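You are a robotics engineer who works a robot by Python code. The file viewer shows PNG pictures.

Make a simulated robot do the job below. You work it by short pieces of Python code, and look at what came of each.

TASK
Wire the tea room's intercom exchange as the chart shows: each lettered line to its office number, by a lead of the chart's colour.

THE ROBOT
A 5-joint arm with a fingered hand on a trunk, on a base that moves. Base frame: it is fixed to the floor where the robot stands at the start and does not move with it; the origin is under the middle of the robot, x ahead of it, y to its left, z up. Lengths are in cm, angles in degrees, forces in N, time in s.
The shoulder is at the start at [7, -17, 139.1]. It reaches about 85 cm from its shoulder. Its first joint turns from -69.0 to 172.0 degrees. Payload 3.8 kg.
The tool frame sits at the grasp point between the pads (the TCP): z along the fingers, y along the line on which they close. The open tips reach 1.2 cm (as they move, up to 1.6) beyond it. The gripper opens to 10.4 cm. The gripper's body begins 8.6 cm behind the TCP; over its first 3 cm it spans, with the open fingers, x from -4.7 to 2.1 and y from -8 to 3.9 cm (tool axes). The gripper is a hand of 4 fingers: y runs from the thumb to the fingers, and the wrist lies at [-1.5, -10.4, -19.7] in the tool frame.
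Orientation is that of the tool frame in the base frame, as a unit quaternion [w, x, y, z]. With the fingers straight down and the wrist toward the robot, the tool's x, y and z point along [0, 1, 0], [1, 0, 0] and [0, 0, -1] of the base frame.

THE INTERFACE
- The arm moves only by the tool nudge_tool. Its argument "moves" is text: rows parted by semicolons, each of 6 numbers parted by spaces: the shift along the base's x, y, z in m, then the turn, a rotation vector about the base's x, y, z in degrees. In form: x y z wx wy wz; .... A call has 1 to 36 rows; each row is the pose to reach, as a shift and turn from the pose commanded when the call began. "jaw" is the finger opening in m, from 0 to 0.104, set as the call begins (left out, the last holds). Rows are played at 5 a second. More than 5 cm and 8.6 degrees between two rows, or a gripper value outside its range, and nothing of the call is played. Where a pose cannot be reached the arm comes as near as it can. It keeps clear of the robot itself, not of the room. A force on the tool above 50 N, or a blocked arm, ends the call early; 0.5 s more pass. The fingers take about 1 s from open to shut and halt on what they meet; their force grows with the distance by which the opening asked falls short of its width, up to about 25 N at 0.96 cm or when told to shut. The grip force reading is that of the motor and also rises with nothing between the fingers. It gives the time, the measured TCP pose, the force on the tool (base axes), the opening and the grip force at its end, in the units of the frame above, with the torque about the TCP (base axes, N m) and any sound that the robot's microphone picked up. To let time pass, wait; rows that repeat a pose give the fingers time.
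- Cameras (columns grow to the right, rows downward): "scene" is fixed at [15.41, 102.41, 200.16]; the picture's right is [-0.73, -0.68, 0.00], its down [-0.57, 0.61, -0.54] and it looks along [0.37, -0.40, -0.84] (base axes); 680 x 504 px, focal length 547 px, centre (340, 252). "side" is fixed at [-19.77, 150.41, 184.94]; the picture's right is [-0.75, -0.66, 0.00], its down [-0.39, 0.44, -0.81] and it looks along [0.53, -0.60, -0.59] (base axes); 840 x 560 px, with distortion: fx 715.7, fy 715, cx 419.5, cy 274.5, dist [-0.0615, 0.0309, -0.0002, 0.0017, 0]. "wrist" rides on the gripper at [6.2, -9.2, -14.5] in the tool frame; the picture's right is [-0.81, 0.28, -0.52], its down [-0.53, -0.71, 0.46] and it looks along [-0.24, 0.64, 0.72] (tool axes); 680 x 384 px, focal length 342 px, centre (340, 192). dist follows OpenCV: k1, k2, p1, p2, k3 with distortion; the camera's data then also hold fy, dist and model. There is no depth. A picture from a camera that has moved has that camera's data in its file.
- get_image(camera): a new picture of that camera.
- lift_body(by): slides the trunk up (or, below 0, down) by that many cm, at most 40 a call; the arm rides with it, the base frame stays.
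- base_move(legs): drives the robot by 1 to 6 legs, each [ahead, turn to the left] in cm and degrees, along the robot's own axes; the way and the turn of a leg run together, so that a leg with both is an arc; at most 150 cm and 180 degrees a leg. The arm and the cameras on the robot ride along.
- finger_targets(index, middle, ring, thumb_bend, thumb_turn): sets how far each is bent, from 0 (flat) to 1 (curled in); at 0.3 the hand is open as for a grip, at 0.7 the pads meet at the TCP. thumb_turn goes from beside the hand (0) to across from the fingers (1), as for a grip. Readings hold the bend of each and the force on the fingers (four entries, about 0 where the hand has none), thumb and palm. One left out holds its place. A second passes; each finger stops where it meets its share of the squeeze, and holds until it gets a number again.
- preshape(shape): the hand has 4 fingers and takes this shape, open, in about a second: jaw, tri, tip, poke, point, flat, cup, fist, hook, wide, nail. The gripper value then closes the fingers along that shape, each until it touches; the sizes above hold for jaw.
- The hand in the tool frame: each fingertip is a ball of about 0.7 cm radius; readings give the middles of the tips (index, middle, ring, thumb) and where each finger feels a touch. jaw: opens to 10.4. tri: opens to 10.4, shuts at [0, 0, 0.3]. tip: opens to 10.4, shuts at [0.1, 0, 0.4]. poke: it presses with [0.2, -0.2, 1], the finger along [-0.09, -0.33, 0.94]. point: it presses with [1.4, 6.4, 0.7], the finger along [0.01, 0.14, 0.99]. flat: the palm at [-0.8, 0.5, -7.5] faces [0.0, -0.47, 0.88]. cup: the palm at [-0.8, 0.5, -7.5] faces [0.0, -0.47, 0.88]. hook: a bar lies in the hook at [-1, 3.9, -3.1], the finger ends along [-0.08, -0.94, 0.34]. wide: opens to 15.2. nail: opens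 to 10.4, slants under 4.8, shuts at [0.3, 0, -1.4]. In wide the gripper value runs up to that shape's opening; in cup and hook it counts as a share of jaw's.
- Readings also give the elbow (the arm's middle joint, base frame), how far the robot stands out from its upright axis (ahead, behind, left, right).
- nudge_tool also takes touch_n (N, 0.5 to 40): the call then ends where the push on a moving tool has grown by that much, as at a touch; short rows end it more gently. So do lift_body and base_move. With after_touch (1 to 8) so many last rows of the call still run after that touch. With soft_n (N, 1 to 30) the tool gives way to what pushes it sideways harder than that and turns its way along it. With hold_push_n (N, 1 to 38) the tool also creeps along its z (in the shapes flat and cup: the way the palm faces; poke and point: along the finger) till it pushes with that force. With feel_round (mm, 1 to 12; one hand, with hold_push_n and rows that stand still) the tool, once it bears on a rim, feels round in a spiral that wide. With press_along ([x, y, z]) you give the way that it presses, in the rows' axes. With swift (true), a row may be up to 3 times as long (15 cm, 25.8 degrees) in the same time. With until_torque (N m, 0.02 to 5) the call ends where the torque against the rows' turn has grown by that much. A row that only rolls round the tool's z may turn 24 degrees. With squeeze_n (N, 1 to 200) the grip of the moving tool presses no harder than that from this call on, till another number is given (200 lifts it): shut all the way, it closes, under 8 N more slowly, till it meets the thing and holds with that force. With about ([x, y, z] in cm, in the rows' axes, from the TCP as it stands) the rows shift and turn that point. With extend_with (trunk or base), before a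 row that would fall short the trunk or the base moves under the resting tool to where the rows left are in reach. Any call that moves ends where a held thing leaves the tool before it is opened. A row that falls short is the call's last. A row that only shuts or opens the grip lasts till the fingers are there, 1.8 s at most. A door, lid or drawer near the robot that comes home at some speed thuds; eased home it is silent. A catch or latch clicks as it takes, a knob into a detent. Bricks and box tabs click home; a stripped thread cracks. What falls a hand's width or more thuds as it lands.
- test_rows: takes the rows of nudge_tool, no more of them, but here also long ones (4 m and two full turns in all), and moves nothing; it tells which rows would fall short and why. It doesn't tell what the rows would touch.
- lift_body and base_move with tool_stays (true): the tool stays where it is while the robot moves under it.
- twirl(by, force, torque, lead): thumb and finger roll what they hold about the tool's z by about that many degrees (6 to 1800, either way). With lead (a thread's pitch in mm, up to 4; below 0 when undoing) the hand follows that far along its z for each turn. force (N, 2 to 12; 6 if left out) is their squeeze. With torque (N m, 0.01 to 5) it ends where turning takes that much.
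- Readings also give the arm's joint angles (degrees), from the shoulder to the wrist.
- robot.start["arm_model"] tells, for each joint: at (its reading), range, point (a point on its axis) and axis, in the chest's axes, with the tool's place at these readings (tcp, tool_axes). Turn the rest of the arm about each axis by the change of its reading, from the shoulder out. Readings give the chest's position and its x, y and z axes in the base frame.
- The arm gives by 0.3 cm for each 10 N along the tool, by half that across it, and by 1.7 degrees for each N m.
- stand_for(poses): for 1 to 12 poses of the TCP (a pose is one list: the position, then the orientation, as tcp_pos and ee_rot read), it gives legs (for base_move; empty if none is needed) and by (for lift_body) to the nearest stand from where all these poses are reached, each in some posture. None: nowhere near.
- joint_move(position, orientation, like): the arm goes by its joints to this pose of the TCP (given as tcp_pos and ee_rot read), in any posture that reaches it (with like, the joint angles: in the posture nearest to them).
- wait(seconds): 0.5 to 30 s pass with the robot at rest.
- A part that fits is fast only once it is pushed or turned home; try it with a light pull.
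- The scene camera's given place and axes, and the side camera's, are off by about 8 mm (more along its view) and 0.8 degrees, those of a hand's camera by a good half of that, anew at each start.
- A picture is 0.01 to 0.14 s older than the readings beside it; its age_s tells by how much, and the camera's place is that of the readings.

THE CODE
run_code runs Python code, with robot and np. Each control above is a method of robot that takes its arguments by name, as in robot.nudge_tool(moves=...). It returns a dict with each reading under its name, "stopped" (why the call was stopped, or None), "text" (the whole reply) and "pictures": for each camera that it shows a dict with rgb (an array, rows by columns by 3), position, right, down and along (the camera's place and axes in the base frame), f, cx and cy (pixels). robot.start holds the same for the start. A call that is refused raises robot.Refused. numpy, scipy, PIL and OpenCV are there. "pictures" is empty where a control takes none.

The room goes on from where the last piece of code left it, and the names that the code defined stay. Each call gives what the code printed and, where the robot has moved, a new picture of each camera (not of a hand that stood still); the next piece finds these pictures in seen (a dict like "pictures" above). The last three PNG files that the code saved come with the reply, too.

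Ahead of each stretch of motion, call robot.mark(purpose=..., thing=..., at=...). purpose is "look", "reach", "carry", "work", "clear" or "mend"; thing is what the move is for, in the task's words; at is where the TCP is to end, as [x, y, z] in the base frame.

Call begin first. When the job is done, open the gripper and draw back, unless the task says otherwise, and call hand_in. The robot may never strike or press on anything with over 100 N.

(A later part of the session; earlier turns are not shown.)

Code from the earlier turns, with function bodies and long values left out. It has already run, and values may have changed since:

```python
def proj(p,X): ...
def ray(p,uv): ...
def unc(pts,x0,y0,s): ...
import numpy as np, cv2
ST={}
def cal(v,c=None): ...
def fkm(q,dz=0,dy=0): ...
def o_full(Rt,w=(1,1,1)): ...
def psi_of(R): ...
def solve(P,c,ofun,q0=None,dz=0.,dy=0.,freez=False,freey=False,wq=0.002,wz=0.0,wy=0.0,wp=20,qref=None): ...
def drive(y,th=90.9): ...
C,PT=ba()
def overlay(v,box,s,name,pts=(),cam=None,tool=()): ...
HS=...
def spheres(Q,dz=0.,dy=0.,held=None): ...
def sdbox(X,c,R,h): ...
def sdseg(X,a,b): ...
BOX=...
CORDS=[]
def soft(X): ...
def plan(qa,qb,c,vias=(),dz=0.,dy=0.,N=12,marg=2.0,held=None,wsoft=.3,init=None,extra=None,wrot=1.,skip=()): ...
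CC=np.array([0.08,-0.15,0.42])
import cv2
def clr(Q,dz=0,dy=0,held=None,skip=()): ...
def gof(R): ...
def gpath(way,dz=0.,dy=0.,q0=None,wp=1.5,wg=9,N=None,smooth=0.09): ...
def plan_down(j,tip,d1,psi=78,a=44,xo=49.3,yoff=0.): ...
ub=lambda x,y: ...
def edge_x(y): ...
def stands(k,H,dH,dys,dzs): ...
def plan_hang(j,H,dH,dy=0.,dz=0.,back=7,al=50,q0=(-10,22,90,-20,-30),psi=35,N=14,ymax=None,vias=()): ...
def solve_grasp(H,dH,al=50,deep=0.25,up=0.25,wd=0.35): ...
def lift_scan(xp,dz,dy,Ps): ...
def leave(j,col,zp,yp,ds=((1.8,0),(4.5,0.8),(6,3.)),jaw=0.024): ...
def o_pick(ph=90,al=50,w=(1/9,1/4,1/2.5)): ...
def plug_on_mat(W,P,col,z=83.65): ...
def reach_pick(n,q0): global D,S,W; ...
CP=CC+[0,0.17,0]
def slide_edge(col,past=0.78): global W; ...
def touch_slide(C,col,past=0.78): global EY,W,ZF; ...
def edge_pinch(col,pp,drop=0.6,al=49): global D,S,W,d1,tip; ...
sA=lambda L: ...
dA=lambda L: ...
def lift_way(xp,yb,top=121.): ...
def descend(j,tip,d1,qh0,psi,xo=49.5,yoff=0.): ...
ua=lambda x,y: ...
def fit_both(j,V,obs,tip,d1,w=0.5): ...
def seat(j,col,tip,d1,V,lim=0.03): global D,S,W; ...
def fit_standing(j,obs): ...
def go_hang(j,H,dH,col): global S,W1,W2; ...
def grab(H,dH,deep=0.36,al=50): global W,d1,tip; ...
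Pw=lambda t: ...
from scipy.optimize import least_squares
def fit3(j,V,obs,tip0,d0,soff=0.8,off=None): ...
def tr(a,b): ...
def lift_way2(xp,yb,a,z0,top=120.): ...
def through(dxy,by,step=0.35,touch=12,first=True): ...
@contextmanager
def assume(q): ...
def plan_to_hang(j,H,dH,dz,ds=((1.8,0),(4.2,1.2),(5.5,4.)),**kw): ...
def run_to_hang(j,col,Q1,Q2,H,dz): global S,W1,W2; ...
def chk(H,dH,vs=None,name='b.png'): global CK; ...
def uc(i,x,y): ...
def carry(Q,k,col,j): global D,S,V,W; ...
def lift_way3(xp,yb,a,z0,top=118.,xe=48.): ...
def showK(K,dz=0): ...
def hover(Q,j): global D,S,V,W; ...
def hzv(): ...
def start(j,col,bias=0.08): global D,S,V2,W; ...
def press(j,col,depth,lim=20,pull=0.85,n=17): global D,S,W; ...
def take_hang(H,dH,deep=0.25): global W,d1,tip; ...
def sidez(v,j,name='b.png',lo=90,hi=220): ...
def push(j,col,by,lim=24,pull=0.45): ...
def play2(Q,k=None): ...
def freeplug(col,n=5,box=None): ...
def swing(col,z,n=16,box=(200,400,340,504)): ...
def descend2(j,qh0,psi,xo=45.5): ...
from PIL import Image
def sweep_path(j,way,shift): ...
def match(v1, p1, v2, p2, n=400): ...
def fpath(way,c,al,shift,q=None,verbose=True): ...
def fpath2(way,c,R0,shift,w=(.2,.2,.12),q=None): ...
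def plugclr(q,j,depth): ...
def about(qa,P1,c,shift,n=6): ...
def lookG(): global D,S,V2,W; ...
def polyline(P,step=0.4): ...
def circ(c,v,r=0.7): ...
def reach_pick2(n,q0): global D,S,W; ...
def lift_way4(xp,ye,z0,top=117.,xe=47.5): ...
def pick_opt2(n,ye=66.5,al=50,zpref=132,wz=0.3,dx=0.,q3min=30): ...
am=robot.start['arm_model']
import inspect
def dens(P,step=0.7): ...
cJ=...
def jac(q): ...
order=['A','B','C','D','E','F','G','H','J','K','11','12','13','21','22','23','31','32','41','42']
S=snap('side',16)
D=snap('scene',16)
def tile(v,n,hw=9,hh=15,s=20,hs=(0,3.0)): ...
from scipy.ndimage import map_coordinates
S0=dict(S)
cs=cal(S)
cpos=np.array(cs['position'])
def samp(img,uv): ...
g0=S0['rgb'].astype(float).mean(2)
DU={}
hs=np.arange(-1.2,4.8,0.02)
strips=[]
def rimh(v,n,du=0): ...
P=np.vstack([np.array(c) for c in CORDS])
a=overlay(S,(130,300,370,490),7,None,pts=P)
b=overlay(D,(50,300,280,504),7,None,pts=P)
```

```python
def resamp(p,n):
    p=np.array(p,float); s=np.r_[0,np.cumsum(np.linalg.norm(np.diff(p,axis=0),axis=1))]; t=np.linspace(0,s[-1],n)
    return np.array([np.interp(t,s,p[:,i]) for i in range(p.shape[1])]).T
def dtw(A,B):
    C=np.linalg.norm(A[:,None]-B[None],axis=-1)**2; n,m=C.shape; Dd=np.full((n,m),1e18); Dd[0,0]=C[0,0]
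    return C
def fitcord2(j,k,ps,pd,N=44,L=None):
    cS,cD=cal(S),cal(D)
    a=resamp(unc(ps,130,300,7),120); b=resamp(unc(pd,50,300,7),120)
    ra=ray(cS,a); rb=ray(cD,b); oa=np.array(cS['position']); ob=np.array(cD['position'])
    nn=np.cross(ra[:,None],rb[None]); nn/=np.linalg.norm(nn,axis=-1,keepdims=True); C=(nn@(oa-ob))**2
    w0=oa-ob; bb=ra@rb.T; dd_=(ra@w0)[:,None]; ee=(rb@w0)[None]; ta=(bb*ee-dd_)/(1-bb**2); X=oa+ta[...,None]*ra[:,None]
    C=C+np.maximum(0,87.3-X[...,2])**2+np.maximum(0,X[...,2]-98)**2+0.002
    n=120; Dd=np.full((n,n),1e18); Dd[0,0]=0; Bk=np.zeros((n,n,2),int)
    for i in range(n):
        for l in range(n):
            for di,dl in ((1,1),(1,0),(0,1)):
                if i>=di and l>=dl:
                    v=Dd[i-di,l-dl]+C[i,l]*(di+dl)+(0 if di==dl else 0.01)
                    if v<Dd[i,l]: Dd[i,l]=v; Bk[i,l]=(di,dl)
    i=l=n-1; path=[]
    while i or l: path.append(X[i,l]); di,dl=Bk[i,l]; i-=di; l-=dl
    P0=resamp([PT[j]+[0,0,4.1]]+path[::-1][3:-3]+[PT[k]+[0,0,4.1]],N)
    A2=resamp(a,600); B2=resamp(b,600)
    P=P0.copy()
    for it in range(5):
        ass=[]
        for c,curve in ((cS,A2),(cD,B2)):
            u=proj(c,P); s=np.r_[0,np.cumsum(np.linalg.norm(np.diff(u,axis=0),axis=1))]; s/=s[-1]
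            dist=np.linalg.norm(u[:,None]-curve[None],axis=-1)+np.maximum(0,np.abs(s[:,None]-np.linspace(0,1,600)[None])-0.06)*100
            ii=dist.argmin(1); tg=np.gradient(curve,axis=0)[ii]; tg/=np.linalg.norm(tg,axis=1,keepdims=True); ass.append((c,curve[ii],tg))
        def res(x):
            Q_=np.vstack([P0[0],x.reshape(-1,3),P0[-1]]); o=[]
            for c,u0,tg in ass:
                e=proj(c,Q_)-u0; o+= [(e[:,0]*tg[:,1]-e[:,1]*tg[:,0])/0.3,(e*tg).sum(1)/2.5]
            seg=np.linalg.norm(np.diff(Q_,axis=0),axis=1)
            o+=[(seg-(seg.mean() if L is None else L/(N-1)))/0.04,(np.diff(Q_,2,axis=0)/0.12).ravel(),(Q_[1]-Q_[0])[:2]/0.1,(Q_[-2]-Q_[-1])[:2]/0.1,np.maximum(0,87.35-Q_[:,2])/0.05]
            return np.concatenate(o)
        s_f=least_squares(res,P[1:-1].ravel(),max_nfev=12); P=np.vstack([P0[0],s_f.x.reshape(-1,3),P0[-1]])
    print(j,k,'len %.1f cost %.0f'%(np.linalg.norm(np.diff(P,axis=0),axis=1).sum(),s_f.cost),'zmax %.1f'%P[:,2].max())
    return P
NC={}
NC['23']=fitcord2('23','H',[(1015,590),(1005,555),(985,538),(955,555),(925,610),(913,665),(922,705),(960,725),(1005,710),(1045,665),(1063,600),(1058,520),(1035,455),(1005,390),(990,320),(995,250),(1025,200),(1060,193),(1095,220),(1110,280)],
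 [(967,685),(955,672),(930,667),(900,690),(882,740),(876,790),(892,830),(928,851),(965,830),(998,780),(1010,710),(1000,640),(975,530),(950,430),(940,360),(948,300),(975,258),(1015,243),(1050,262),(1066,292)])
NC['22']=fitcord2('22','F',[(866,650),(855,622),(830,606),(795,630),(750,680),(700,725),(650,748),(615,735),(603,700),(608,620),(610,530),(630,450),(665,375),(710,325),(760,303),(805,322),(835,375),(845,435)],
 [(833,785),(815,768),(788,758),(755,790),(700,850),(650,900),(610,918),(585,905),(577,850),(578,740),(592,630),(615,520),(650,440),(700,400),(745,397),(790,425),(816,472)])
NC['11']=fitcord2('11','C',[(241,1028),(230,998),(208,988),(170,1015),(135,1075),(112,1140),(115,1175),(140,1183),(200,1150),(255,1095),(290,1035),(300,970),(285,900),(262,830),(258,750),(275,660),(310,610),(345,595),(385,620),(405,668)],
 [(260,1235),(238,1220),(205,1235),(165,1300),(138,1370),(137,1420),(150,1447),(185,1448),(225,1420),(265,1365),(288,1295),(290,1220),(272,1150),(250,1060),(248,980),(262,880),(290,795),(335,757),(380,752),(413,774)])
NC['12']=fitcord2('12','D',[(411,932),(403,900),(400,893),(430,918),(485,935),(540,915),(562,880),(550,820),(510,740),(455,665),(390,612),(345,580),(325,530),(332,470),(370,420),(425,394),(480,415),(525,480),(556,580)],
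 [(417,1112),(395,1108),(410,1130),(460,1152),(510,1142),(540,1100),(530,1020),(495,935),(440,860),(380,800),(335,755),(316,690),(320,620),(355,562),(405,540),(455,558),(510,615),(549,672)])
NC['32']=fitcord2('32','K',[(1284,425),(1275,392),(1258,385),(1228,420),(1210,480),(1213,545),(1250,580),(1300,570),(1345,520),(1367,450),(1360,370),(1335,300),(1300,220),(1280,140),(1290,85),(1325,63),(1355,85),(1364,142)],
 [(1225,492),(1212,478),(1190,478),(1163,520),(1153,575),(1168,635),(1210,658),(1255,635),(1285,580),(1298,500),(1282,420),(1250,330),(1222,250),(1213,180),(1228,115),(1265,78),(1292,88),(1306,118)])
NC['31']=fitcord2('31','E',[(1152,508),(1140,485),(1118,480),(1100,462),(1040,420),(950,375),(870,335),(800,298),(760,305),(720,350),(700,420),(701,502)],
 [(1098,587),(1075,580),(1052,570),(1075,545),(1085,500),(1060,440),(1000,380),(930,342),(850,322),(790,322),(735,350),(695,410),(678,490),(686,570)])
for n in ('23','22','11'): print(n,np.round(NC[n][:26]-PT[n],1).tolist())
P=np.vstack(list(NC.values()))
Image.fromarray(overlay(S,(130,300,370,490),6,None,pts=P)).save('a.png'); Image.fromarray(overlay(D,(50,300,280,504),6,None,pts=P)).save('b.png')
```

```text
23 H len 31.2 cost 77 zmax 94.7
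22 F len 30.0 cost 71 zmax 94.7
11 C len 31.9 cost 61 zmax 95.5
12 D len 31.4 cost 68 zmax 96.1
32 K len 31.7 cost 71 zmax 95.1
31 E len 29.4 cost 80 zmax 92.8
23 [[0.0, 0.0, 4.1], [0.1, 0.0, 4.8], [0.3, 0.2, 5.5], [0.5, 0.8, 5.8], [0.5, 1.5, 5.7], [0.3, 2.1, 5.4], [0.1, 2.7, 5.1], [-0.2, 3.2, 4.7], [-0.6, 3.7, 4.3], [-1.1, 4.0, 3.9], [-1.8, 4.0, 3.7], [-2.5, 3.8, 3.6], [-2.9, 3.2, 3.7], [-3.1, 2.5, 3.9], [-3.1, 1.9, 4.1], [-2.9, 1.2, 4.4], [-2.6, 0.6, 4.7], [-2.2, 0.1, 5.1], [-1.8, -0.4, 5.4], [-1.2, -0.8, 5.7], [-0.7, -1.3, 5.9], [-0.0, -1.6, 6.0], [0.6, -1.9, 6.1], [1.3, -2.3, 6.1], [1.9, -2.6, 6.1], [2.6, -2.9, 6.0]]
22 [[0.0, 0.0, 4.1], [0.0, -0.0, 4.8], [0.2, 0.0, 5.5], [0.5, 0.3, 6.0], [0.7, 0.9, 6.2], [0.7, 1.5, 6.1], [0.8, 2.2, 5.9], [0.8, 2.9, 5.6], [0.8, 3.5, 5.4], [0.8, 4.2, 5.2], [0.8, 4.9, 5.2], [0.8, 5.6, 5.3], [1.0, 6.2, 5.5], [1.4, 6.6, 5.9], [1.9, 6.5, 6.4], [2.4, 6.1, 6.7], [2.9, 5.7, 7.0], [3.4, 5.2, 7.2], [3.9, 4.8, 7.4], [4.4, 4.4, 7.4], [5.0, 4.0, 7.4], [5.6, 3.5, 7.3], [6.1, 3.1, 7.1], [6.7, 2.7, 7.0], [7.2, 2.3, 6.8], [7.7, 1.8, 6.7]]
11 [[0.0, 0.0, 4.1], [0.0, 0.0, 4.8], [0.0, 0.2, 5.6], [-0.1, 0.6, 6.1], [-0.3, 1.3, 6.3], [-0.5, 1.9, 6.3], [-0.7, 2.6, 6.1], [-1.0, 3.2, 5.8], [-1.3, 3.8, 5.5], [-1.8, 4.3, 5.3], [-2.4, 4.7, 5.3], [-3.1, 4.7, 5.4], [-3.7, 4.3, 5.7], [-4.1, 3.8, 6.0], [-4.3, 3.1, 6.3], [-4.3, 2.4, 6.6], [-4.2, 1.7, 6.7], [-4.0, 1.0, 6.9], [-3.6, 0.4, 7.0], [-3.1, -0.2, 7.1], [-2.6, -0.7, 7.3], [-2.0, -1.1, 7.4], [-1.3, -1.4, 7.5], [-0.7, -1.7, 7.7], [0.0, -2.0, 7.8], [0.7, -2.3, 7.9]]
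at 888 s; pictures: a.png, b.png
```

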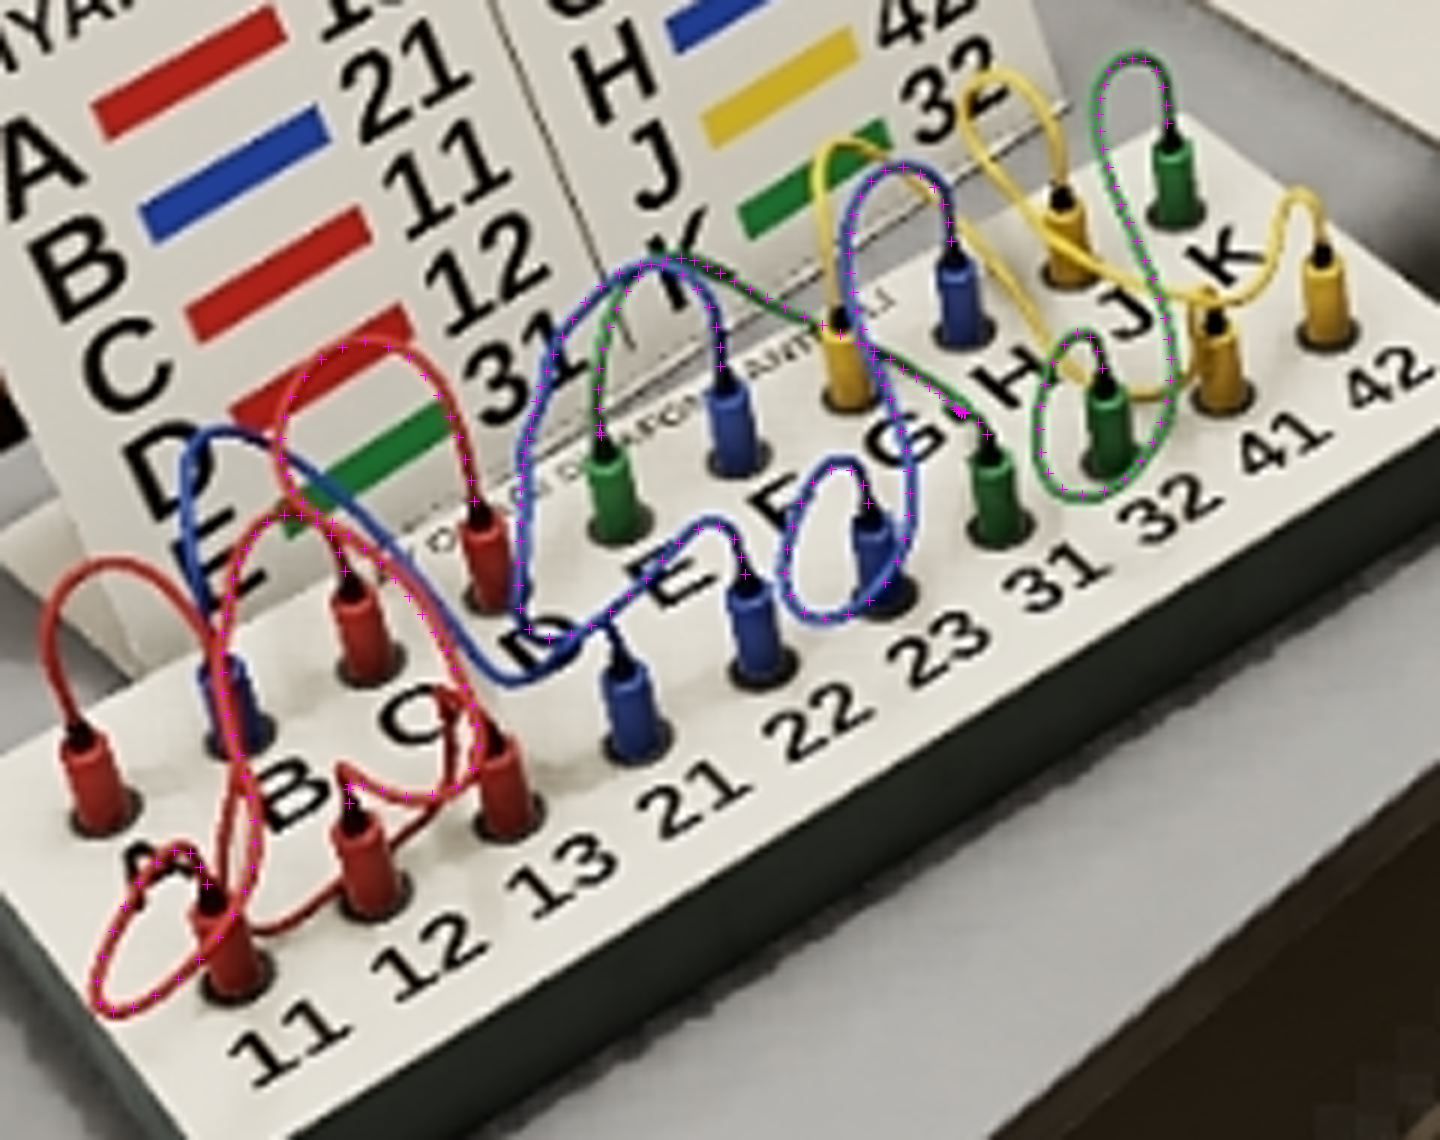

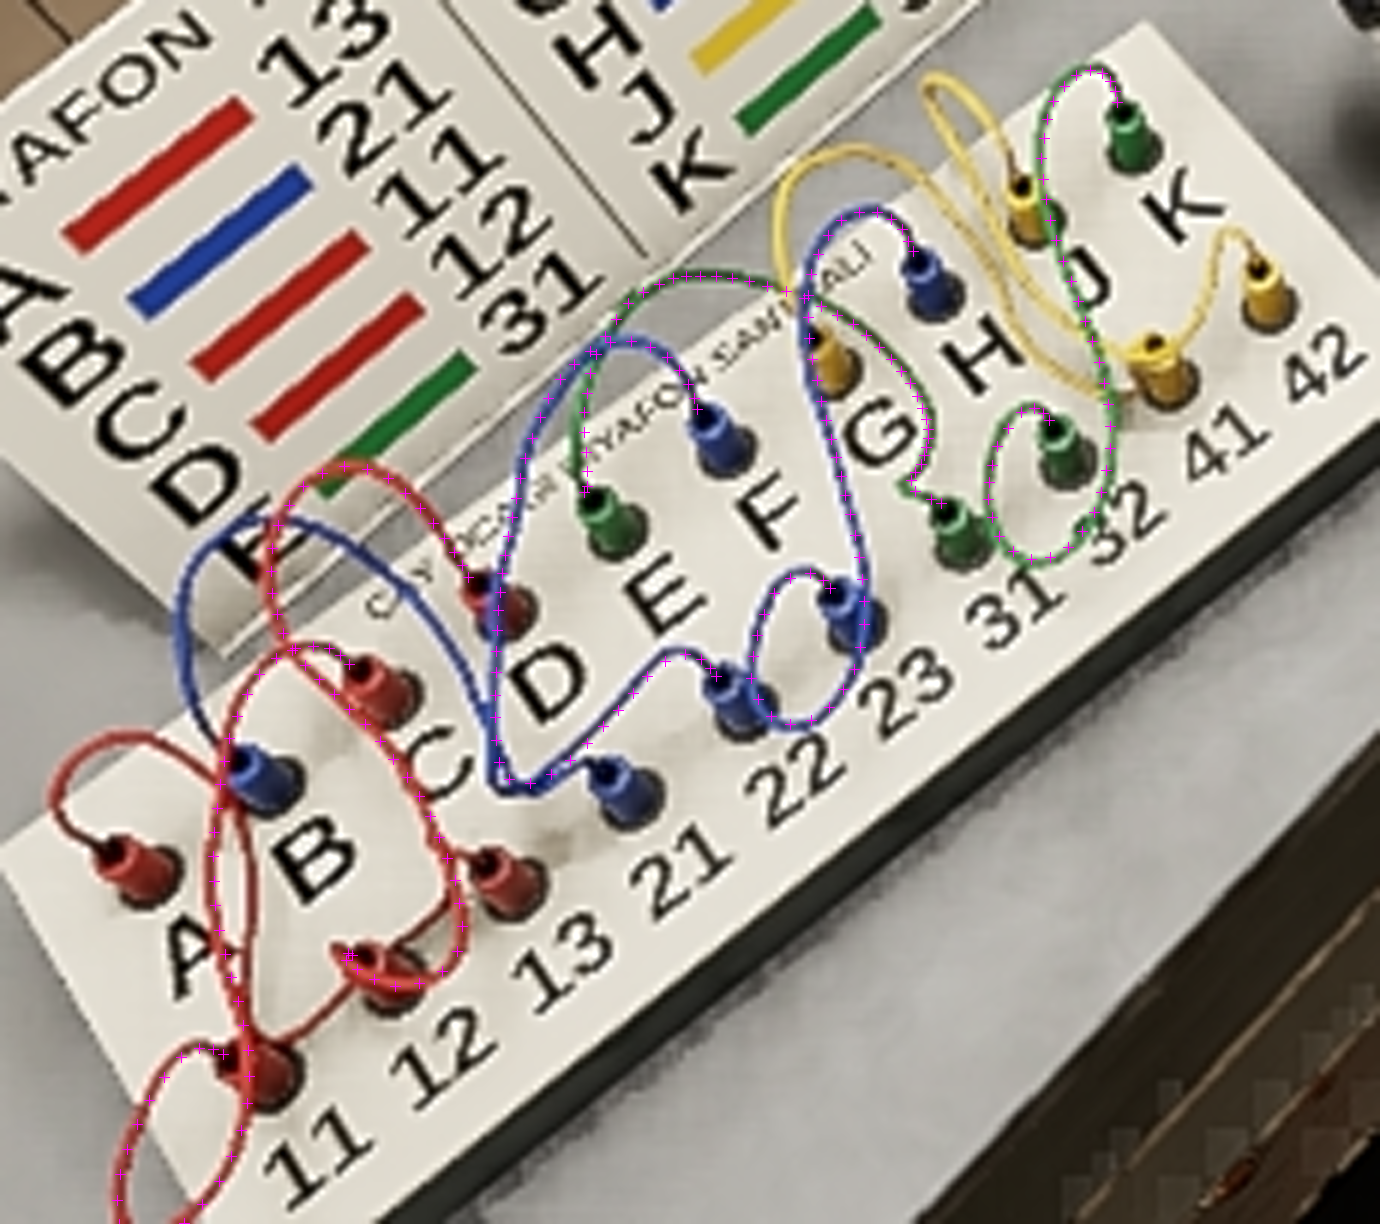

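```python
old_CORDS=list(CORDS)
CORDS[:]=[old_CORDS[0],old_CORDS[1],old_CORDS[5],dens(cJ)]+list(NC.values())
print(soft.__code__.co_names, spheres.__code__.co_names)
ALLC=np.vstack([dens(c,0.3) for c in CORDS])
from scipy.spatial import cKDTree
KD=cKDTree(ALLC)
def Rap(al,ps):
    a,p=np.radians([al,ps]); z=np.array([np.sin(a)*np.cos(p),np.sin(a)*np.sin(p),-np.cos(a)]); x=np.array([-np.cos(a)*np.cos(p),-np.cos(a)*np.sin(p),-np.sin(a)])
    return np.c_[x,np.cross(z,x),z]
HSd=np.array(HS); 
fine=np.vstack([[0.05,1.85,0.45,0.72],[0.1,2.3,-0.7,0.8],[0,-2.0,0.3,0.75],[0,-2.6,-0.8,0.9],HSd[2:]])
def geo(n,al,ps,h=1.9,backs=(0,1.5,3,5,7),up=0.):
    R=Rap(al,ps); out=[]
    for b in backs:
        p=PT[n]+[0,0,h+up*b]-R@CC-b*R[:,2]; X=p+fine[:,:3]@R.T; r=fine[:,3]
        dp=min((sdseg(X,PT[m]+[0,0,.3],PT[m]+[0,0,3.6])-.7-r).min() for m in order if m!=n)
        dc=(KD.query(X)[0]-r-0.15).min()
        db=min((sdbox(X,*bx)-r).min() for bx in BOX.values())
        out.append((dp,dc,db))
    return np.array(out).min(0)
for n in ('42','23','22','11'):
    print(n,'  rows alpha, cols psi', list(range(-30,91,15)))
    for al in (25,35,45,55,65,75):
        print(al,' '.join('%5.1f/%4.1f/%3.1f'%tuple(geo(n,al,ps)) for ps in range(-30,91,15)))
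```

```text
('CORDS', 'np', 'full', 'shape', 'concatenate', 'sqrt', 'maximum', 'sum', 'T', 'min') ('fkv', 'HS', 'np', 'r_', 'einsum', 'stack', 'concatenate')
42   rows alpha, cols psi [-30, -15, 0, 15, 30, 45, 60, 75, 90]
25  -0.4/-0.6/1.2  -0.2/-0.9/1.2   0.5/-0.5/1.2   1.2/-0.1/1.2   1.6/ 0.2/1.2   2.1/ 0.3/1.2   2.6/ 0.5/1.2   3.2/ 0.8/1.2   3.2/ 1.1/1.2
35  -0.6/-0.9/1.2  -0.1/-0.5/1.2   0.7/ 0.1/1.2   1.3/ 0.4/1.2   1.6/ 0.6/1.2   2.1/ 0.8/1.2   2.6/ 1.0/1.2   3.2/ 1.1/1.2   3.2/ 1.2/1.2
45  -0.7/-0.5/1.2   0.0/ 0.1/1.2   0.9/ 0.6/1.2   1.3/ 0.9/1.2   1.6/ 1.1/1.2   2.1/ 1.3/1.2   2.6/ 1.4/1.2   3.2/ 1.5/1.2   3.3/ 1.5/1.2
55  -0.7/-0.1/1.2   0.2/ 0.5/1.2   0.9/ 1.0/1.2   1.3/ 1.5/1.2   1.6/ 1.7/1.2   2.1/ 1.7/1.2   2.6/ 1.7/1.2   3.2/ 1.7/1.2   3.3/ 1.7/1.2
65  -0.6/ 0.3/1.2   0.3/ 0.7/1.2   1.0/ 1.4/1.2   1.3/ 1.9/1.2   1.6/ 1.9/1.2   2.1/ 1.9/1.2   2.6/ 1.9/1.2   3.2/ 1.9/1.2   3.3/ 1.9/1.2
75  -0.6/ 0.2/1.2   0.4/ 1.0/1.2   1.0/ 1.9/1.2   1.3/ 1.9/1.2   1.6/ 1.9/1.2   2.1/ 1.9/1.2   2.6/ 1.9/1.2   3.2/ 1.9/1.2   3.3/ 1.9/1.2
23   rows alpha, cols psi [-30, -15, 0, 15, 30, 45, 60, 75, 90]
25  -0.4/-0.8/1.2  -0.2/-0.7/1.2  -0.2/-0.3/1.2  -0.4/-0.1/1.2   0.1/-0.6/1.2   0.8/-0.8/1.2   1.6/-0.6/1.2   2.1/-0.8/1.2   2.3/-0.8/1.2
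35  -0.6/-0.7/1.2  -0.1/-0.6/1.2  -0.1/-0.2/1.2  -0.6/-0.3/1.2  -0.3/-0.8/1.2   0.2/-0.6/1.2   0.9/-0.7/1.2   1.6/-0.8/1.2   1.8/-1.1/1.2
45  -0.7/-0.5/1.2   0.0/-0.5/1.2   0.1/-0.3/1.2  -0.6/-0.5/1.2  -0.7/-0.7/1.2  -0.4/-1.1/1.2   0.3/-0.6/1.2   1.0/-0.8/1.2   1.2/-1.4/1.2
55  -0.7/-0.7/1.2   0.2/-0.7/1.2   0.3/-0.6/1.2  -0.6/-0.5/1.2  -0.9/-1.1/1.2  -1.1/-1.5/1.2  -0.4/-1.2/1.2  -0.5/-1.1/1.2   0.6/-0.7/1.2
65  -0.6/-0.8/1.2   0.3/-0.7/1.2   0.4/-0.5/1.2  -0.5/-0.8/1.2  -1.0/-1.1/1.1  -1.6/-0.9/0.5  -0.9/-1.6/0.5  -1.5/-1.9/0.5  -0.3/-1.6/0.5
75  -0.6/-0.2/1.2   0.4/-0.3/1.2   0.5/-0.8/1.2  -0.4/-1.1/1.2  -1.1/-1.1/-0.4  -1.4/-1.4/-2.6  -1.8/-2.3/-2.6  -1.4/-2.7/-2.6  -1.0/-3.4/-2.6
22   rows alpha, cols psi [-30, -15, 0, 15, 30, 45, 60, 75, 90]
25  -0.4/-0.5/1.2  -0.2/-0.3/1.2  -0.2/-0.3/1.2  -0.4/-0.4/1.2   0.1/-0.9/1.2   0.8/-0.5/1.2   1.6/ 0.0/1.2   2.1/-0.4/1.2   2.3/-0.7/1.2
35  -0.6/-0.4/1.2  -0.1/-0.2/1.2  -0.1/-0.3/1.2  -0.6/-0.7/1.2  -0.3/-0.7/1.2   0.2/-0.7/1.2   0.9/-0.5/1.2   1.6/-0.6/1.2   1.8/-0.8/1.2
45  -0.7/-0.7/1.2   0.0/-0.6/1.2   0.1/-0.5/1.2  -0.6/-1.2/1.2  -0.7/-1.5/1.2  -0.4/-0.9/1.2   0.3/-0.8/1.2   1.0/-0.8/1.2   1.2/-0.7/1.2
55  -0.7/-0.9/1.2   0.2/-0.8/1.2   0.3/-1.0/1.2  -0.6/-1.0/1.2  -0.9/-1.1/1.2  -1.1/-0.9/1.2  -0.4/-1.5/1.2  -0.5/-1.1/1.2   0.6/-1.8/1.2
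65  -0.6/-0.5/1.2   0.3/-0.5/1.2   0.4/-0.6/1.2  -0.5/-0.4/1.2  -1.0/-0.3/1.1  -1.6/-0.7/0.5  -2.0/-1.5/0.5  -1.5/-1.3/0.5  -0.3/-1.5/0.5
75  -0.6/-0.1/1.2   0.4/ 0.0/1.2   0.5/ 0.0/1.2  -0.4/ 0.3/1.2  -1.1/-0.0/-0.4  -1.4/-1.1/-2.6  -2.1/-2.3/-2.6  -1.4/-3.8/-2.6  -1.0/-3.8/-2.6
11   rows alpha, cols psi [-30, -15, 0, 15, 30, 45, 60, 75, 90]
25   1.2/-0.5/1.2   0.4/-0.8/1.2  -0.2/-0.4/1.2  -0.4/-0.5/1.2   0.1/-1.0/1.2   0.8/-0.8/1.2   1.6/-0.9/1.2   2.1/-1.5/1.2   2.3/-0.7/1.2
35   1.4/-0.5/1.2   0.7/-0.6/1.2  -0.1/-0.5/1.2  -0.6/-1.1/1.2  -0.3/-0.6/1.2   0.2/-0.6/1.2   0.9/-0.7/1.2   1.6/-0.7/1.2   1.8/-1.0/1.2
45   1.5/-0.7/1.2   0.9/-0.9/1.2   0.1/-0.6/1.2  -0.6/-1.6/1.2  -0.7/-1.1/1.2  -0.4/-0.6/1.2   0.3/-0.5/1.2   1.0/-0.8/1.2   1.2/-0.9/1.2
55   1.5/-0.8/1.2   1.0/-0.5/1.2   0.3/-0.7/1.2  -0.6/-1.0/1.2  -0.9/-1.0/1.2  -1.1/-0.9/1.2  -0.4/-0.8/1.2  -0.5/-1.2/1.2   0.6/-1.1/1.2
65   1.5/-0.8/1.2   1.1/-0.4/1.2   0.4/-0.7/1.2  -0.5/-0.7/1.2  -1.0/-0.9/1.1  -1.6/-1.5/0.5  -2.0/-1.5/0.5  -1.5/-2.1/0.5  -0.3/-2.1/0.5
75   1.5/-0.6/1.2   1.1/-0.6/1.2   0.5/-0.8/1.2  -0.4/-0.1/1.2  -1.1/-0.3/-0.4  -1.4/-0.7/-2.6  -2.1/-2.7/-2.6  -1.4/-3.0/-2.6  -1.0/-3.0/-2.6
at 888 s; pictures: none, as the robot has not moved
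```

```python
rng=np.random.default_rng(0)
def stand_for_(n,al,ps,h=1.9,seeds=14):
    R=Rap(al,ps); out=[]
    for i in range(seeds):
        q0=rng.uniform([-60,0,30,-80,-120],[60,100,120,80,120])
        q,dz,dy,c=solve(PT[n]+[0,0,h],CC,o_full(R,(1,1,1)),q0=q0,dz=rng.uniform(-20,10),dy=PT[n][1]-ST['b'][1]-rng.uniform(10,50),freez=True,freey=True,wq=0.0005)
        if c<0.2 and not any(np.abs(q-o[0]).max()<5 for o in out): out.append((q,dz,dy,c))
    return out
for al,ps in ((55,-5),(65,-5),(72,-5),(72,5),(65,15),(30,60),(35,70)):
    for q,dz,dy,c in stand_for_('22',al,ps):
        print(al,ps,np.round(q),'trunk %.0f base y %.0f'%(ST['cp'][2]+dz,ST['b'][1]+dy),round(c,2),{k:v for k,v in clr([q],dz,dy,skip=('22',)).items()})
```

```text
55 -5 [ -1.  58. 116. -83.   5.] trunk 115 base y 55 0.0 {'panel': (2.2, 0, 2), '21': (0.7, 0, 0), '23': (0.5, 0, 4), 'soft': (-0.3, 0, 5)}
55 -5 [ 28.  48. 108. -94. -21.] trunk 104 base y 49 0.0 {'table': (-3.2, 0, 19), 'mat': (-0.9, 0, 19), 'panel': (-0.4, 0, 20), '21': (0.7, 0, 0), '23': (0.5, 0, 4), 'soft': (-0.3, 0, 5)}
55 -5 [ 21.  49. 110. -90. -15.] trunk 107 base y 50 0.0 {'table': (-0.5, 0, 19), 'mat': (-0.2, 0, 19), 'panel': (0.6, 0, 20), '21': (0.7, 0, 0), '23': (0.5, 0, 4), 'soft': (-0.3, 0, 5)}
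55 -5 [ -8.  62. 118. -82.  12.] trunk 117 base y 57 0.0 {'panel': (2.2, 0, 2), '21': (0.7, 0, 0), '23': (0.5, 0, 4), 'soft': (-0.3, 0, 5)}
55 -5 [  8.  54. 113. -85.  -3.] trunk 113 base y 53 0.0 {'panel': (2.2, 0, 2), '21': (0.7, 0, 0), '23': (0.5, 0, 4), 'soft': (-0.3, 0, 5)}
55 -5 [-15.  67. 120. -81.  20.] trunk 118 base y 59 0.0 {'panel': (2.2, 0, 2), '21': (0.7, 0, 0), '23': (0.5, 0, 4), 'soft': (-0.3, 0, 5)}
55 -5 [-35.  85. 124. -80.  46.] trunk 119 base y 63 0.01 {'panel': (2.2, 0, 2), '21': (0.7, 0, 0), '23': (0.5, 0, 4), 'soft': (-0.3, 0, 5)}
65 -5 [ -5.  70. 126. -92.   9.] trunk 108 base y 58 0.0 {'panel': (1.9, 0, 2), '21': (0.7, 0, 0), '23': (0.7, 0, 4), 'soft': (0.0, 0, 5)}
65 -5 [-11.  74. 127. -91.  15.] trunk 109 base y 59 0.0 {'panel': (1.9, 0, 2), '21': (0.7, 0, 0), '23': (0.7, 0, 4), 'soft': (0.0, 0, 5)}
65 -5 [-18.  79. 128. -91.  24.] trunk 111 base y 60 0.0 {'panel': (1.9, 0, 2), '21': (0.7, 0, 0), '23': (0.7, 0, 4), 'soft': (0.0, 0, 5)}
65 -5 [ 19.  58. 121. -98. -16.] trunk 100 base y 54 0.0 {'table': (-3.6, 0, 19), 'mat': (-0.7, 0, 19), 'panel': (-3.0, 0, 20), '21': (0.7, 0, 0), '23': (0.7, 0, 4), 'soft': (0.0, 0, 5)}
65 -5 [ 12.  61. 122. -96.  -9.] trunk 103 base y 55 0.0 {'table': (-0.5, 0, 19), 'mat': (0.1, 0, 19), 'panel': (-1.4, 0, 20), '21': (0.7, 0, 0), '23': (0.7, 0, 4), 'soft': (0.0, 0, 5)}
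65 -5 [  34.   54.  119. -104.  -29.] trunk 94 base y 53 0.0 {'table': (-9.1, 0, 19), 'mat': (1.1, 0, 24), 'panel': (-1.9, 0, 20), '21': (0.7, 0, 0), '23': (0.7, 0, 4), 'soft': (0.0, 0, 5)}
65 -5 [-34.  91. 129. -90.  44.] trunk 114 base y 62 0.0 {'panel': (1.9, 0, 2), '21': (0.7, 0, 0), '23': (0.7, 0, 4), 'soft': (0.0, 0, 5)}
72 -5 [ -7.  77. 130. -97.  10.] trunk 103 base y 59 0.0 {'table': (3.7, 0, 18), 'panel': (1.6, 0, 2), '21': (0.7, 0, 0), '23': (0.8, 0, 4), 'soft': (0.3, 0, 5)}
72 -5 [  16.   65.  127. -101.  -15.] trunk 97 base y 57 0.01 {'table': (-4.1, 0, 19), 'mat': (-0.1, 0, 19), 'panel': (-4.4, 0, 20), '21': (0.7, 0, 0), '23': (0.8, 0, 4), 'soft': (0.3, 0, 5)}
72 -5 [  4.  71. 129. -99.  -3.] trunk 101 base y 58 0.0 {'table': (1.8, 0, 19), 'mat': (2.2, 0, 19), 'panel': (-0.5, 0, 20), '21': (0.7, 0, 0), '23': (0.8, 0, 4), '42': (1.5, 0, 20), 'soft': (0.3, 0, 5)}
72 -5 [-31.  94. 131. -96.  40.] trunk 109 base y 62 0.0 {'table': (3.7, 0, 18), 'panel': (1.6, 0, 2), '21': (0.7, 0, 0), '23': (0.8, 0, 4), 'soft': (0.3, 0, 5)}
72 -5 [-21.  87. 131. -96.  27.] trunk 107 base y 61 0.0 {'table': (3.7, 0, 18), 'panel': (1.6, 0, 2), '21': (0.7, 0, 0), '23': (0.8, 0, 4), 'soft': (0.3, 0, 5)}
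72 -5 [  26.   61.  125. -104.  -25.] trunk 93 base y 56 0.0 {'table': (-8.5, 0, 19), 'mat': (0.1, 0, 24), 'panel': (-3.4, 0, 20), '21': (0.7, 0, 0), '23': (0.8, 0, 4), 'soft': (0.3, 0, 5)}
72 -5 [ -2.  75. 130. -98.   4.] trunk 102 base y 59 0.0 {'table': (3.7, 0, 18), 'panel': (1.6, 0, 2), '21': (0.7, 0, 0), '23': (0.8, 0, 4), 'soft': (0.3, 0, 5)}
72 -5 [-16.  84. 131. -96.  21.] trunk 106 base y 60 0.0 {'table': (3.7, 0, 18), 'panel': (1.6, 0, 2), '21': (0.7, 0, 0), '23': (0.8, 0, 4), 'soft': (0.3, 0, 5)}
72 -5 [  34.   59.  124. -107.  -32.] trunk 90 base y 56 0.0 {'table': (-11.3, 0, 19), 'mat': (2.0, 0, 24), 'panel': (-2.5, 0, 20), '21': (0.7, 0, 0), '23': (0.8, 0, 4), 'soft': (0.3, 0, 5)}
72 5 [  9.  64. 122. -85. -13.] trunk 101 base y 52 0.0 {'table': (-0.8, 0, 19), 'mat': (-1.2, 0, 19), 'panel': (0.3, 0, 20), '21': (0.7, 0, 0), '23': (0.2, 0, 4), 'soft': (0.1, 0, 5)}
72 5 [ 22.  56. 118. -87. -27.] trunk 97 base y 50 0.0 {'table': (-7.0, 0, 19), 'mat': (-3.3, 0, 19), 'panel': (-1.4, 0, 20), '21': (0.7, 0, 0), '23': (0.2, 0, 4), 'soft': (0.1, 0, 5)}
72 5 [ -4.  74. 125. -83.   3.] trunk 104 base y 54 0.0 {'table': (3.0, 0, 18), 'panel': (1.6, 0, 2), '21': (0.7, 0, 0), '23': (0.2, 0, 4), 'soft': (0.1, 0, 5)}
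72 5 [ 48.  48. 112. -97. -48.] trunk 86 base y 48 0.0 {'table': (-8.6, 0, 19), 'mat': (3.8, 0, 24), 'panel': (1.0, 0, 20), '21': (0.7, 0, 0), '23': (0.2, 0, 4), 'soft': (0.1, 0, 5)}
72 5 [-40. 108. 125. -83.  52.] trunk 110 base y 56 0.0 {'table': (3.0, 0, 18), 'panel': (1.6, 0, 2), '21': (0.7, 0, 0), '23': (0.2, 0, 4), 'soft': (0.1, 0, 5)}
72 5 [  3.  68. 124. -84.  -6.] trunk 102 base y 53 0.0 {'table': (2.2, 0, 19), 'mat': (1.8, 0, 19), 'panel': (1.6, 0, 2), '21': (0.7, 0, 0), '23': (0.2, 0, 4), 'soft': (0.1, 0, 5)}
72 5 [ 16.  60. 120. -86. -20.] trunk 99 base y 51 0.0 {'table': (-4.0, 0, 19), 'mat': (-4.4, 0, 19), 'panel': (-0.9, 0, 20), '21': (0.7, 0, 0), '23': (0.2, 0, 4), 'soft': (0.1, 0, 5)}
65 15 [-19.  82. 119. -63.  20.] trunk 111 base y 52 0.0 {'panel': (1.9, 0, 2), '21': (0.9, 0, 0), '23': (-0.5, 0, 4), 'soft': (-0.4, 0, 5)}
65 15 [ 27.  41.  94. -63. -37.] trunk 108 base y 39 0.0 {'table': (-1.8, 0, 19), 'mat': (-1.4, 0, 19), 'panel': (1.9, 0, 2), '21': (0.9, 0, 0), '23': (-0.5, 0, 4), 'soft': (-0.4, 0, 5)}
65 15 [  6.  54. 108. -62. -16.] trunk 112 base y 47 0.0 {'panel': (1.9, 0, 2), '21': (0.9, 0, 0), '23': (-0.5, 0, 4), 'soft': (-0.4, 0, 5)}
65 15 [ -9.  69. 116. -62.   4.] trunk 112 base y 51 0.0 {'panel': (1.9, 0, 2), '21': (0.9, 0, 0), '23': (-0.5, 0, 4), 'soft': (-0.4, 0, 5)}
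65 15 [ 18.  45. 100. -62. -29.] trunk 111 base y 43 0.0 {'table': (0.8, 0, 19), 'mat': (0.4, 0, 19), 'panel': (1.9, 0, 2), '21': (0.9, 0, 0), '23': (-0.5, 0, 4), 'soft': (-0.4, 0, 5)}
65 15 [ 37.  38.  90. -65. -43.] trunk 104 base y 37 0.0 {'table': (-3.6, 0, 19), 'mat': (-1.5, 0, 19), 'panel': (1.9, 0, 2), '21': (0.9, 0, 0), '23': (-0.5, 0, 4), 'soft': (-0.4, 0, 5)}
65 15 [-33. 104. 118. -63.  46.] trunk 110 base y 52 0.0 {'panel': (1.9, 0, 2), '21': (0.9, 0, 0), '23': (-0.5, 0, 4), 'soft': (-0.4, 0, 5)}
65 15 [ 10.  50. 105. -61. -21.] trunk 112 base y 45 0.0 {'table': (3.0, 0, 19), 'mat': (2.6, 0, 19), 'panel': (1.9, 0, 2), '21': (0.9, 0, 0), '23': (-0.5, 0, 4), 'soft': (-0.4, 0, 5)}
65 15 [ 43.  36.  87. -68. -48.] trunk 100 base y 35 0.0 {'table': (-3.4, 0, 19), 'mat': (-0.8, 0, 19), 'panel': (1.9, 0, 2), '21': (0.9, 0, 0), '23': (-0.5, 0, 4), 'soft': (-0.4, 0, 5)}
30 60 [-50.  81.  79.  29.  18.] trunk 135 base y 66 0.0 {'panel': (2.9, 0, 4), '23': (1.4, 0, 4), 'soft': (0.1, 0, 2)}
30 60 [-54.  70.  75.  34.   6.] trunk 140 base y 76 0.0 {'panel': (2.9, 0, 4), '23': (1.4, 0, 4), 'soft': (0.1, 0, 2)}
30 60 [-41. 107.  76.  32.  46.] trunk 117 base y 50 0.0 {'panel': (2.9, 0, 4), '23': (1.4, 0, 4), 'soft': (0.1, 0, 2)}
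30 60 [-57.  61.  68.  43.  -3.] trunk 143 base y 85 0.0 {'panel': (2.9, 0, 4), '23': (1.4, 0, 4), 'soft': (0.1, 0, 2)}
30 60 [-44.  98.  80.  28.  36.] trunk 124 base y 55 0.0 {'panel': (2.9, 0, 4), '23': (1.4, 0, 4), 'soft': (0.1, 0, 2)}
35 70 [-43.  95.  77.  37.  24.] trunk 124 base y 56 0.0 {'panel': (2.8, 0, 4), 'soft': (-0.5, 0, 2)}
35 70 [-52.  76.  75.  40.   3.] trunk 136 base y 70 0.0 {'panel': (2.8, 0, 4), 'soft': (-0.5, 0, 2)}
35 70 [-49.  83.  77.  37.  10.] trunk 132 base y 65 0.0 {'panel': (2.8, 0, 4), 'soft': (-0.5, 0, 2)}
35 70 [-55.  69.  71.  44.  -5.] trunk 139 base y 77 0.0 {'panel': (2.8, 0, 4), 'soft': (-0.5, 0, 2)}
35 70 [-47.  88.  77.  36.  16.] trunk 129 base y 61 0.0 {'panel': (2.8, 0, 4), 'soft': (-0.5, 0, 2)}
35 70 [-37. 109.  72.  43.  39.] trunk 112 base y 48 0.0 {'panel': (2.8, 0, 4), 'soft': (-0.5, 0, 2)}
at 888 s; pictures: none, as the robot has not moved
```

```python
def al_of(R): return np.degrees(np.arccos(-R[2,2]))
def o_front(ps,w=0.5): return lambda R: np.r_[np.degrees(R[2,1])*2,(psi_of(R)-ps)*w]
for n,dys in (('42',(0,)),('23',(18,20,22)),('22',(18,20,22)),('11',(38,40,42))):
    for dy in dys:
        for tz in (110,113,116):
            dz=tz-ST['cp'][2]
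            q,_,_,c=solve(PT[n]+[0,0,1.9],CC,o_front(-6 if n!='42' else 0),q0=(-15,72,123,-86,20),dz=dz,dy=dy)
            R=fkm(q,dz,dy)[1]; al=al_of(R)
            qp,_,_,c2=solve(PT[n]+[0,0,1.9]-8*R[:,2],CC,o_full(R,(.15,.15,.05)),q0=q,dz=dz,dy=dy,wq=0.05)
            print(n,dy,tz,np.round(q),'al %.0f psi %.0f c %.2f'%(al,psi_of(R),c),np.round(geo(n,al,psi_of(R)),1),'pre',np.round(qp),round(c2,1),{k:v[0] for k,v in clr([q,qp],dz,dy,skip=order).items() if k!='soft'})
print(am['range'] if 'range' in am else am.keys())
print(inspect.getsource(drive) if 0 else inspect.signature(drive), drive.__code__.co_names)
```

```text
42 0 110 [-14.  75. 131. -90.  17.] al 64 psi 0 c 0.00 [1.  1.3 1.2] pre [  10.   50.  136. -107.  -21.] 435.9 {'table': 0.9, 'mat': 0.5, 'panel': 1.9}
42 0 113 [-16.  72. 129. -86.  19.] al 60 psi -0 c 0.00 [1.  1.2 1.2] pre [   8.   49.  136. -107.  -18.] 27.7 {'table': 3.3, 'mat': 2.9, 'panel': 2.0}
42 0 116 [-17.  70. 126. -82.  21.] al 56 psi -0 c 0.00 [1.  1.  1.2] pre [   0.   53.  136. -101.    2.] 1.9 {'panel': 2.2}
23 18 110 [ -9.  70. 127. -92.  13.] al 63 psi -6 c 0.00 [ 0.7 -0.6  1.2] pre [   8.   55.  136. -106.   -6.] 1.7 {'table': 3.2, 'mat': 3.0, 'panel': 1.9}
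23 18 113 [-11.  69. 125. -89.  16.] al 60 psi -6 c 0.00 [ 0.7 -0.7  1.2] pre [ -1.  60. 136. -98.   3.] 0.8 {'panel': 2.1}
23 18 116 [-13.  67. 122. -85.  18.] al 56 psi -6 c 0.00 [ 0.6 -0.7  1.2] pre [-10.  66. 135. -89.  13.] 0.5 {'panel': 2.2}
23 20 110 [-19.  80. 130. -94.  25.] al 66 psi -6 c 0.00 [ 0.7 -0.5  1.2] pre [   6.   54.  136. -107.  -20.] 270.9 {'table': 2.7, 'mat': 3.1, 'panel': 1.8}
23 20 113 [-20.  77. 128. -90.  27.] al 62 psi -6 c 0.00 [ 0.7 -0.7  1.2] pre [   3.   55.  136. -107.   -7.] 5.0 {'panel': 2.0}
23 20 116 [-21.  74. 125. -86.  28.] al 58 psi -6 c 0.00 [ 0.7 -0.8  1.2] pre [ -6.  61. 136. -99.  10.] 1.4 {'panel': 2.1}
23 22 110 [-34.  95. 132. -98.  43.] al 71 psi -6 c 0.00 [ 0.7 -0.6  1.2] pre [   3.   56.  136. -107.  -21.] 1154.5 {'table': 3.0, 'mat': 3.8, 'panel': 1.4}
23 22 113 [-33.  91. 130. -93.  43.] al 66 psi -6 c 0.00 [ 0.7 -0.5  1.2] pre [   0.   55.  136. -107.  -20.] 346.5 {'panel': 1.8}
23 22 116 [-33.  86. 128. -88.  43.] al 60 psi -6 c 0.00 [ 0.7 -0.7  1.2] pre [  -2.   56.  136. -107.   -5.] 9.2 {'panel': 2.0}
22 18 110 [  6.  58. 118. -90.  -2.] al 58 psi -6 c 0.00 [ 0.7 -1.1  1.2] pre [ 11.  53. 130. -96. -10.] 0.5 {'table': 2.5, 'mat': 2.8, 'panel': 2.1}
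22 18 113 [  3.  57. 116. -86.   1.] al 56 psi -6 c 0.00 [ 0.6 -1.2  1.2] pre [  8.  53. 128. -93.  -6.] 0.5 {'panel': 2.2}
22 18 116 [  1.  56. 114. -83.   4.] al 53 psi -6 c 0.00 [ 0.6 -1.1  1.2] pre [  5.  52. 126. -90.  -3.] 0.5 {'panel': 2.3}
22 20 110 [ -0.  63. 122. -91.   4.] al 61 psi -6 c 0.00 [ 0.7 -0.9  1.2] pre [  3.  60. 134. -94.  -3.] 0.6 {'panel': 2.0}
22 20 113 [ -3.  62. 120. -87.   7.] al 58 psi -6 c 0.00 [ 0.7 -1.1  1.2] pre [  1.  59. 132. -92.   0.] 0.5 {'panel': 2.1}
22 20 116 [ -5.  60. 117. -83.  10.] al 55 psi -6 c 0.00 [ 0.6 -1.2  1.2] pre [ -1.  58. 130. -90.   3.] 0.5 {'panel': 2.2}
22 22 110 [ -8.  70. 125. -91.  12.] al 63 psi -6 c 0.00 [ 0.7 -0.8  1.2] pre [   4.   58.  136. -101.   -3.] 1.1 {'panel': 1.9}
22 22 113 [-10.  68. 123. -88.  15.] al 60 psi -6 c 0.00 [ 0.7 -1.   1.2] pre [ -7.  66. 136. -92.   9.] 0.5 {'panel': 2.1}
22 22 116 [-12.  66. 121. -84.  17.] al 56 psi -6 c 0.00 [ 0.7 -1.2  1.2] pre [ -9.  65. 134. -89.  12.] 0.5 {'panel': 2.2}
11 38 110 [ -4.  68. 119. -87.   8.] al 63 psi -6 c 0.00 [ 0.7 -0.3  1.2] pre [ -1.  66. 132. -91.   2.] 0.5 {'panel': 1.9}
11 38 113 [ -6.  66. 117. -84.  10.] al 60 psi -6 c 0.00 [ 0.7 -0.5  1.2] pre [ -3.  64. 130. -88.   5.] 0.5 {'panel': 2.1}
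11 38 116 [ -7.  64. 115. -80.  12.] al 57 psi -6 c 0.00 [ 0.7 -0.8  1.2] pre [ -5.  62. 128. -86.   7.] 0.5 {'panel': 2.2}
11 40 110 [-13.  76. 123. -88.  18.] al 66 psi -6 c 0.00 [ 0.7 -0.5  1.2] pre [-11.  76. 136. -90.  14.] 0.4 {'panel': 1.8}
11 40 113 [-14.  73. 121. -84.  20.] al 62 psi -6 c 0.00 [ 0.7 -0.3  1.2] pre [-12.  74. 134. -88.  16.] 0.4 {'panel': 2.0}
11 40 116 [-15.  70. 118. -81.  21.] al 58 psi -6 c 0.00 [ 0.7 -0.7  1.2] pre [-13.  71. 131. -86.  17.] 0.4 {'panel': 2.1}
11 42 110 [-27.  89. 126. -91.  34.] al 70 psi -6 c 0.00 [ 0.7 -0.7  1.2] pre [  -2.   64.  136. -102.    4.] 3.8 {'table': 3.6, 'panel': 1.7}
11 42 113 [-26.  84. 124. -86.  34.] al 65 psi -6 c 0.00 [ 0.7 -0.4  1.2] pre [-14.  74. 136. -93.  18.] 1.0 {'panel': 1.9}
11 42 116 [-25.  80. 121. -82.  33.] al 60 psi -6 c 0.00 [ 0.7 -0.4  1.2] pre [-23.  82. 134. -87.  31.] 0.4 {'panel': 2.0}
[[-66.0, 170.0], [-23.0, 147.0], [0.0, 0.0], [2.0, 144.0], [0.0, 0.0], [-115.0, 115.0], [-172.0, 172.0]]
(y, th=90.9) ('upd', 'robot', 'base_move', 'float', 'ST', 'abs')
at 888 s; pictures: none, as the robot has not moved
```

```python
CF=np.array([0.08,-0.08,0.42])
def front_keys(n,ps,h=2.0,dz=0,dy=0,backs=(0,2.5,5,7),q0=(-15,72,123,-86,20),inward=0.12,lift=(0,0,0,0),shift=(0,0,0)):
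    hz=np.array([np.cos(np.radians(ps)),np.sin(np.radians(ps)),0]); T=PT[n]-np.array(shift)+[0,0,h]+inward*hz
    q,_,_,c=solve(T,CF,o_front(ps),q0=q0,dz=dz,dy=dy); R=fkm(q,dz,dy)[1]; ks=[q]; cs=[c]
    for b,u in zip(backs[1:],lift[1:]):
        q,_,_,c=solve(T-b*hz+[0,0,u],CF,o_front(ps,0.5 if b<4 else 0.15),q0=q,dz=dz,dy=dy,wq=0.01); ks.append(q); cs.append(c)
    for q,c in zip(ks,cs):
        p,R=fkm(q,dz,dy); print('  ',np.round(q),np.round(p+R@CF,1),'al %.0f psi %.0f roll %.1f c %.2f'%(al_of(R),psi_of(R),np.degrees(R[2,1]),c),{k:v[0] for k,v in clr([q],dz,dy,skip=(n,)).items()})
    return ks
for tz,ps in ((122.74,20),(122.74,30),(115,15),(115,25)):
    print(tz,ps); ks=front_keys('42',ps,dz=tz-ST['cp'][2])
print('min x of loops',{n:np.round(c[c[:,0].argmin()],1).tolist() for n,c in NC.items()})
r_=robot.get_image(camera='wrist'); print([k for k in r_.keys()])
```

```text
122.74 20
   [-36.  85. 119. -59.  45.] [61.8 79.  89.1] al 47 psi 9 roll -0.2 c 15.43 {'panel': 2.6, '41': 0.8, 'soft': 0.8}
   [-36.  84. 123. -62.  45.] [59.4 78.1 89.1] al 45 psi 10 roll -0.2 c 13.91 {'panel': 2.6, 'soft': 2.4}
   [-37.  84. 127. -64.  45.] [57.1 77.2 89.1] al 44 psi 10 roll -0.0 c 1.04 {'panel': 2.8}
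   [-37.  83. 130. -65.  45.] [55.2 76.5 89.1] al 42 psi 12 roll -0.0 c 0.81 {'panel': 3.6}
122.74 30
   [-36.  85. 119. -59.  44.] [61.8 79.  89.1] al 47 psi 9 roll -0.3 c 55.09 {'panel': 2.6, '41': 0.7, 'soft': 0.9}
   [-37.  85. 124. -63.  46.] [59.6 77.7 89.1] al 46 psi 8 roll -0.4 c 59.27 {'panel': 2.6, 'soft': 2.2}
   [-38.  85. 128. -67.  48.] [57.4 76.5 89.1] al 44 psi 8 roll -0.0 c 5.57 {'panel': 2.7, 'soft': 3.8}
   [-39.  84. 131. -69.  49.] [55.7 75.5 89.1] al 42 psi 8 roll -0.0 c 5.59 {'panel': 3.2}
115 15
   [-35.  94. 128. -78.  47.] [61.8 78.9 89.1] al 60 psi 5 roll -0.1 c 12.47 {'panel': 2.1, '41': 0.7, 'soft': 1.3}
   [-35.  94. 132. -80.  46.] [59.4 78.3 89.1] al 58 psi 7 roll -0.1 c 8.31 {'panel': 2.2, 'soft': 2.5}
   [-39.  99. 136. -82.  52.] [57.  77.6 89.1] al 57 psi 9 roll -0.0 c 0.44 {'panel': 2.5}
   [ -64.  130.  136. -102.   82.] [55.5 77.6 88.9] al 70 psi 11 roll -0.1 c 86.38 {'panel': 2.4}
115 25
   [-35.  94. 128. -78.  46.] [61.8 79.  89.1] al 60 psi 5 roll -0.2 c 49.58 {'panel': 2.1, '41': 0.7, 'soft': 1.3}
   [-36.  95. 132. -81.  48.] [59.5 77.9 89.1] al 58 psi 6 roll -0.2 c 45.45 {'panel': 2.2, 'soft': 2.2}
   [ -64.  127.  135. -103.   80.] [57.2 76.8 89.1] al 72 psi 8 roll -0.0 c 3.37 {'panel': 1.9}
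   [ -64.  128.  136. -103.   81.] [56.2 76.7 88.8] al 70 psi 9 roll -0.2 c 252.66 {'panel': 2.2}
min x of loops {'23': [60.4, 99.3, 91.0], '22': [63.9, 101.2, 91.2], '11': [61.4, 121.5, 93.7], '12': [62.0, 112.8, 92.8], '32': [58.9, 89.6, 90.8], '31': [63.0, 92.3, 91.2]}
['stopped', 'text', 'taken', 'pictures']
at 890 s; pictures: none, as the robot has not moved
```

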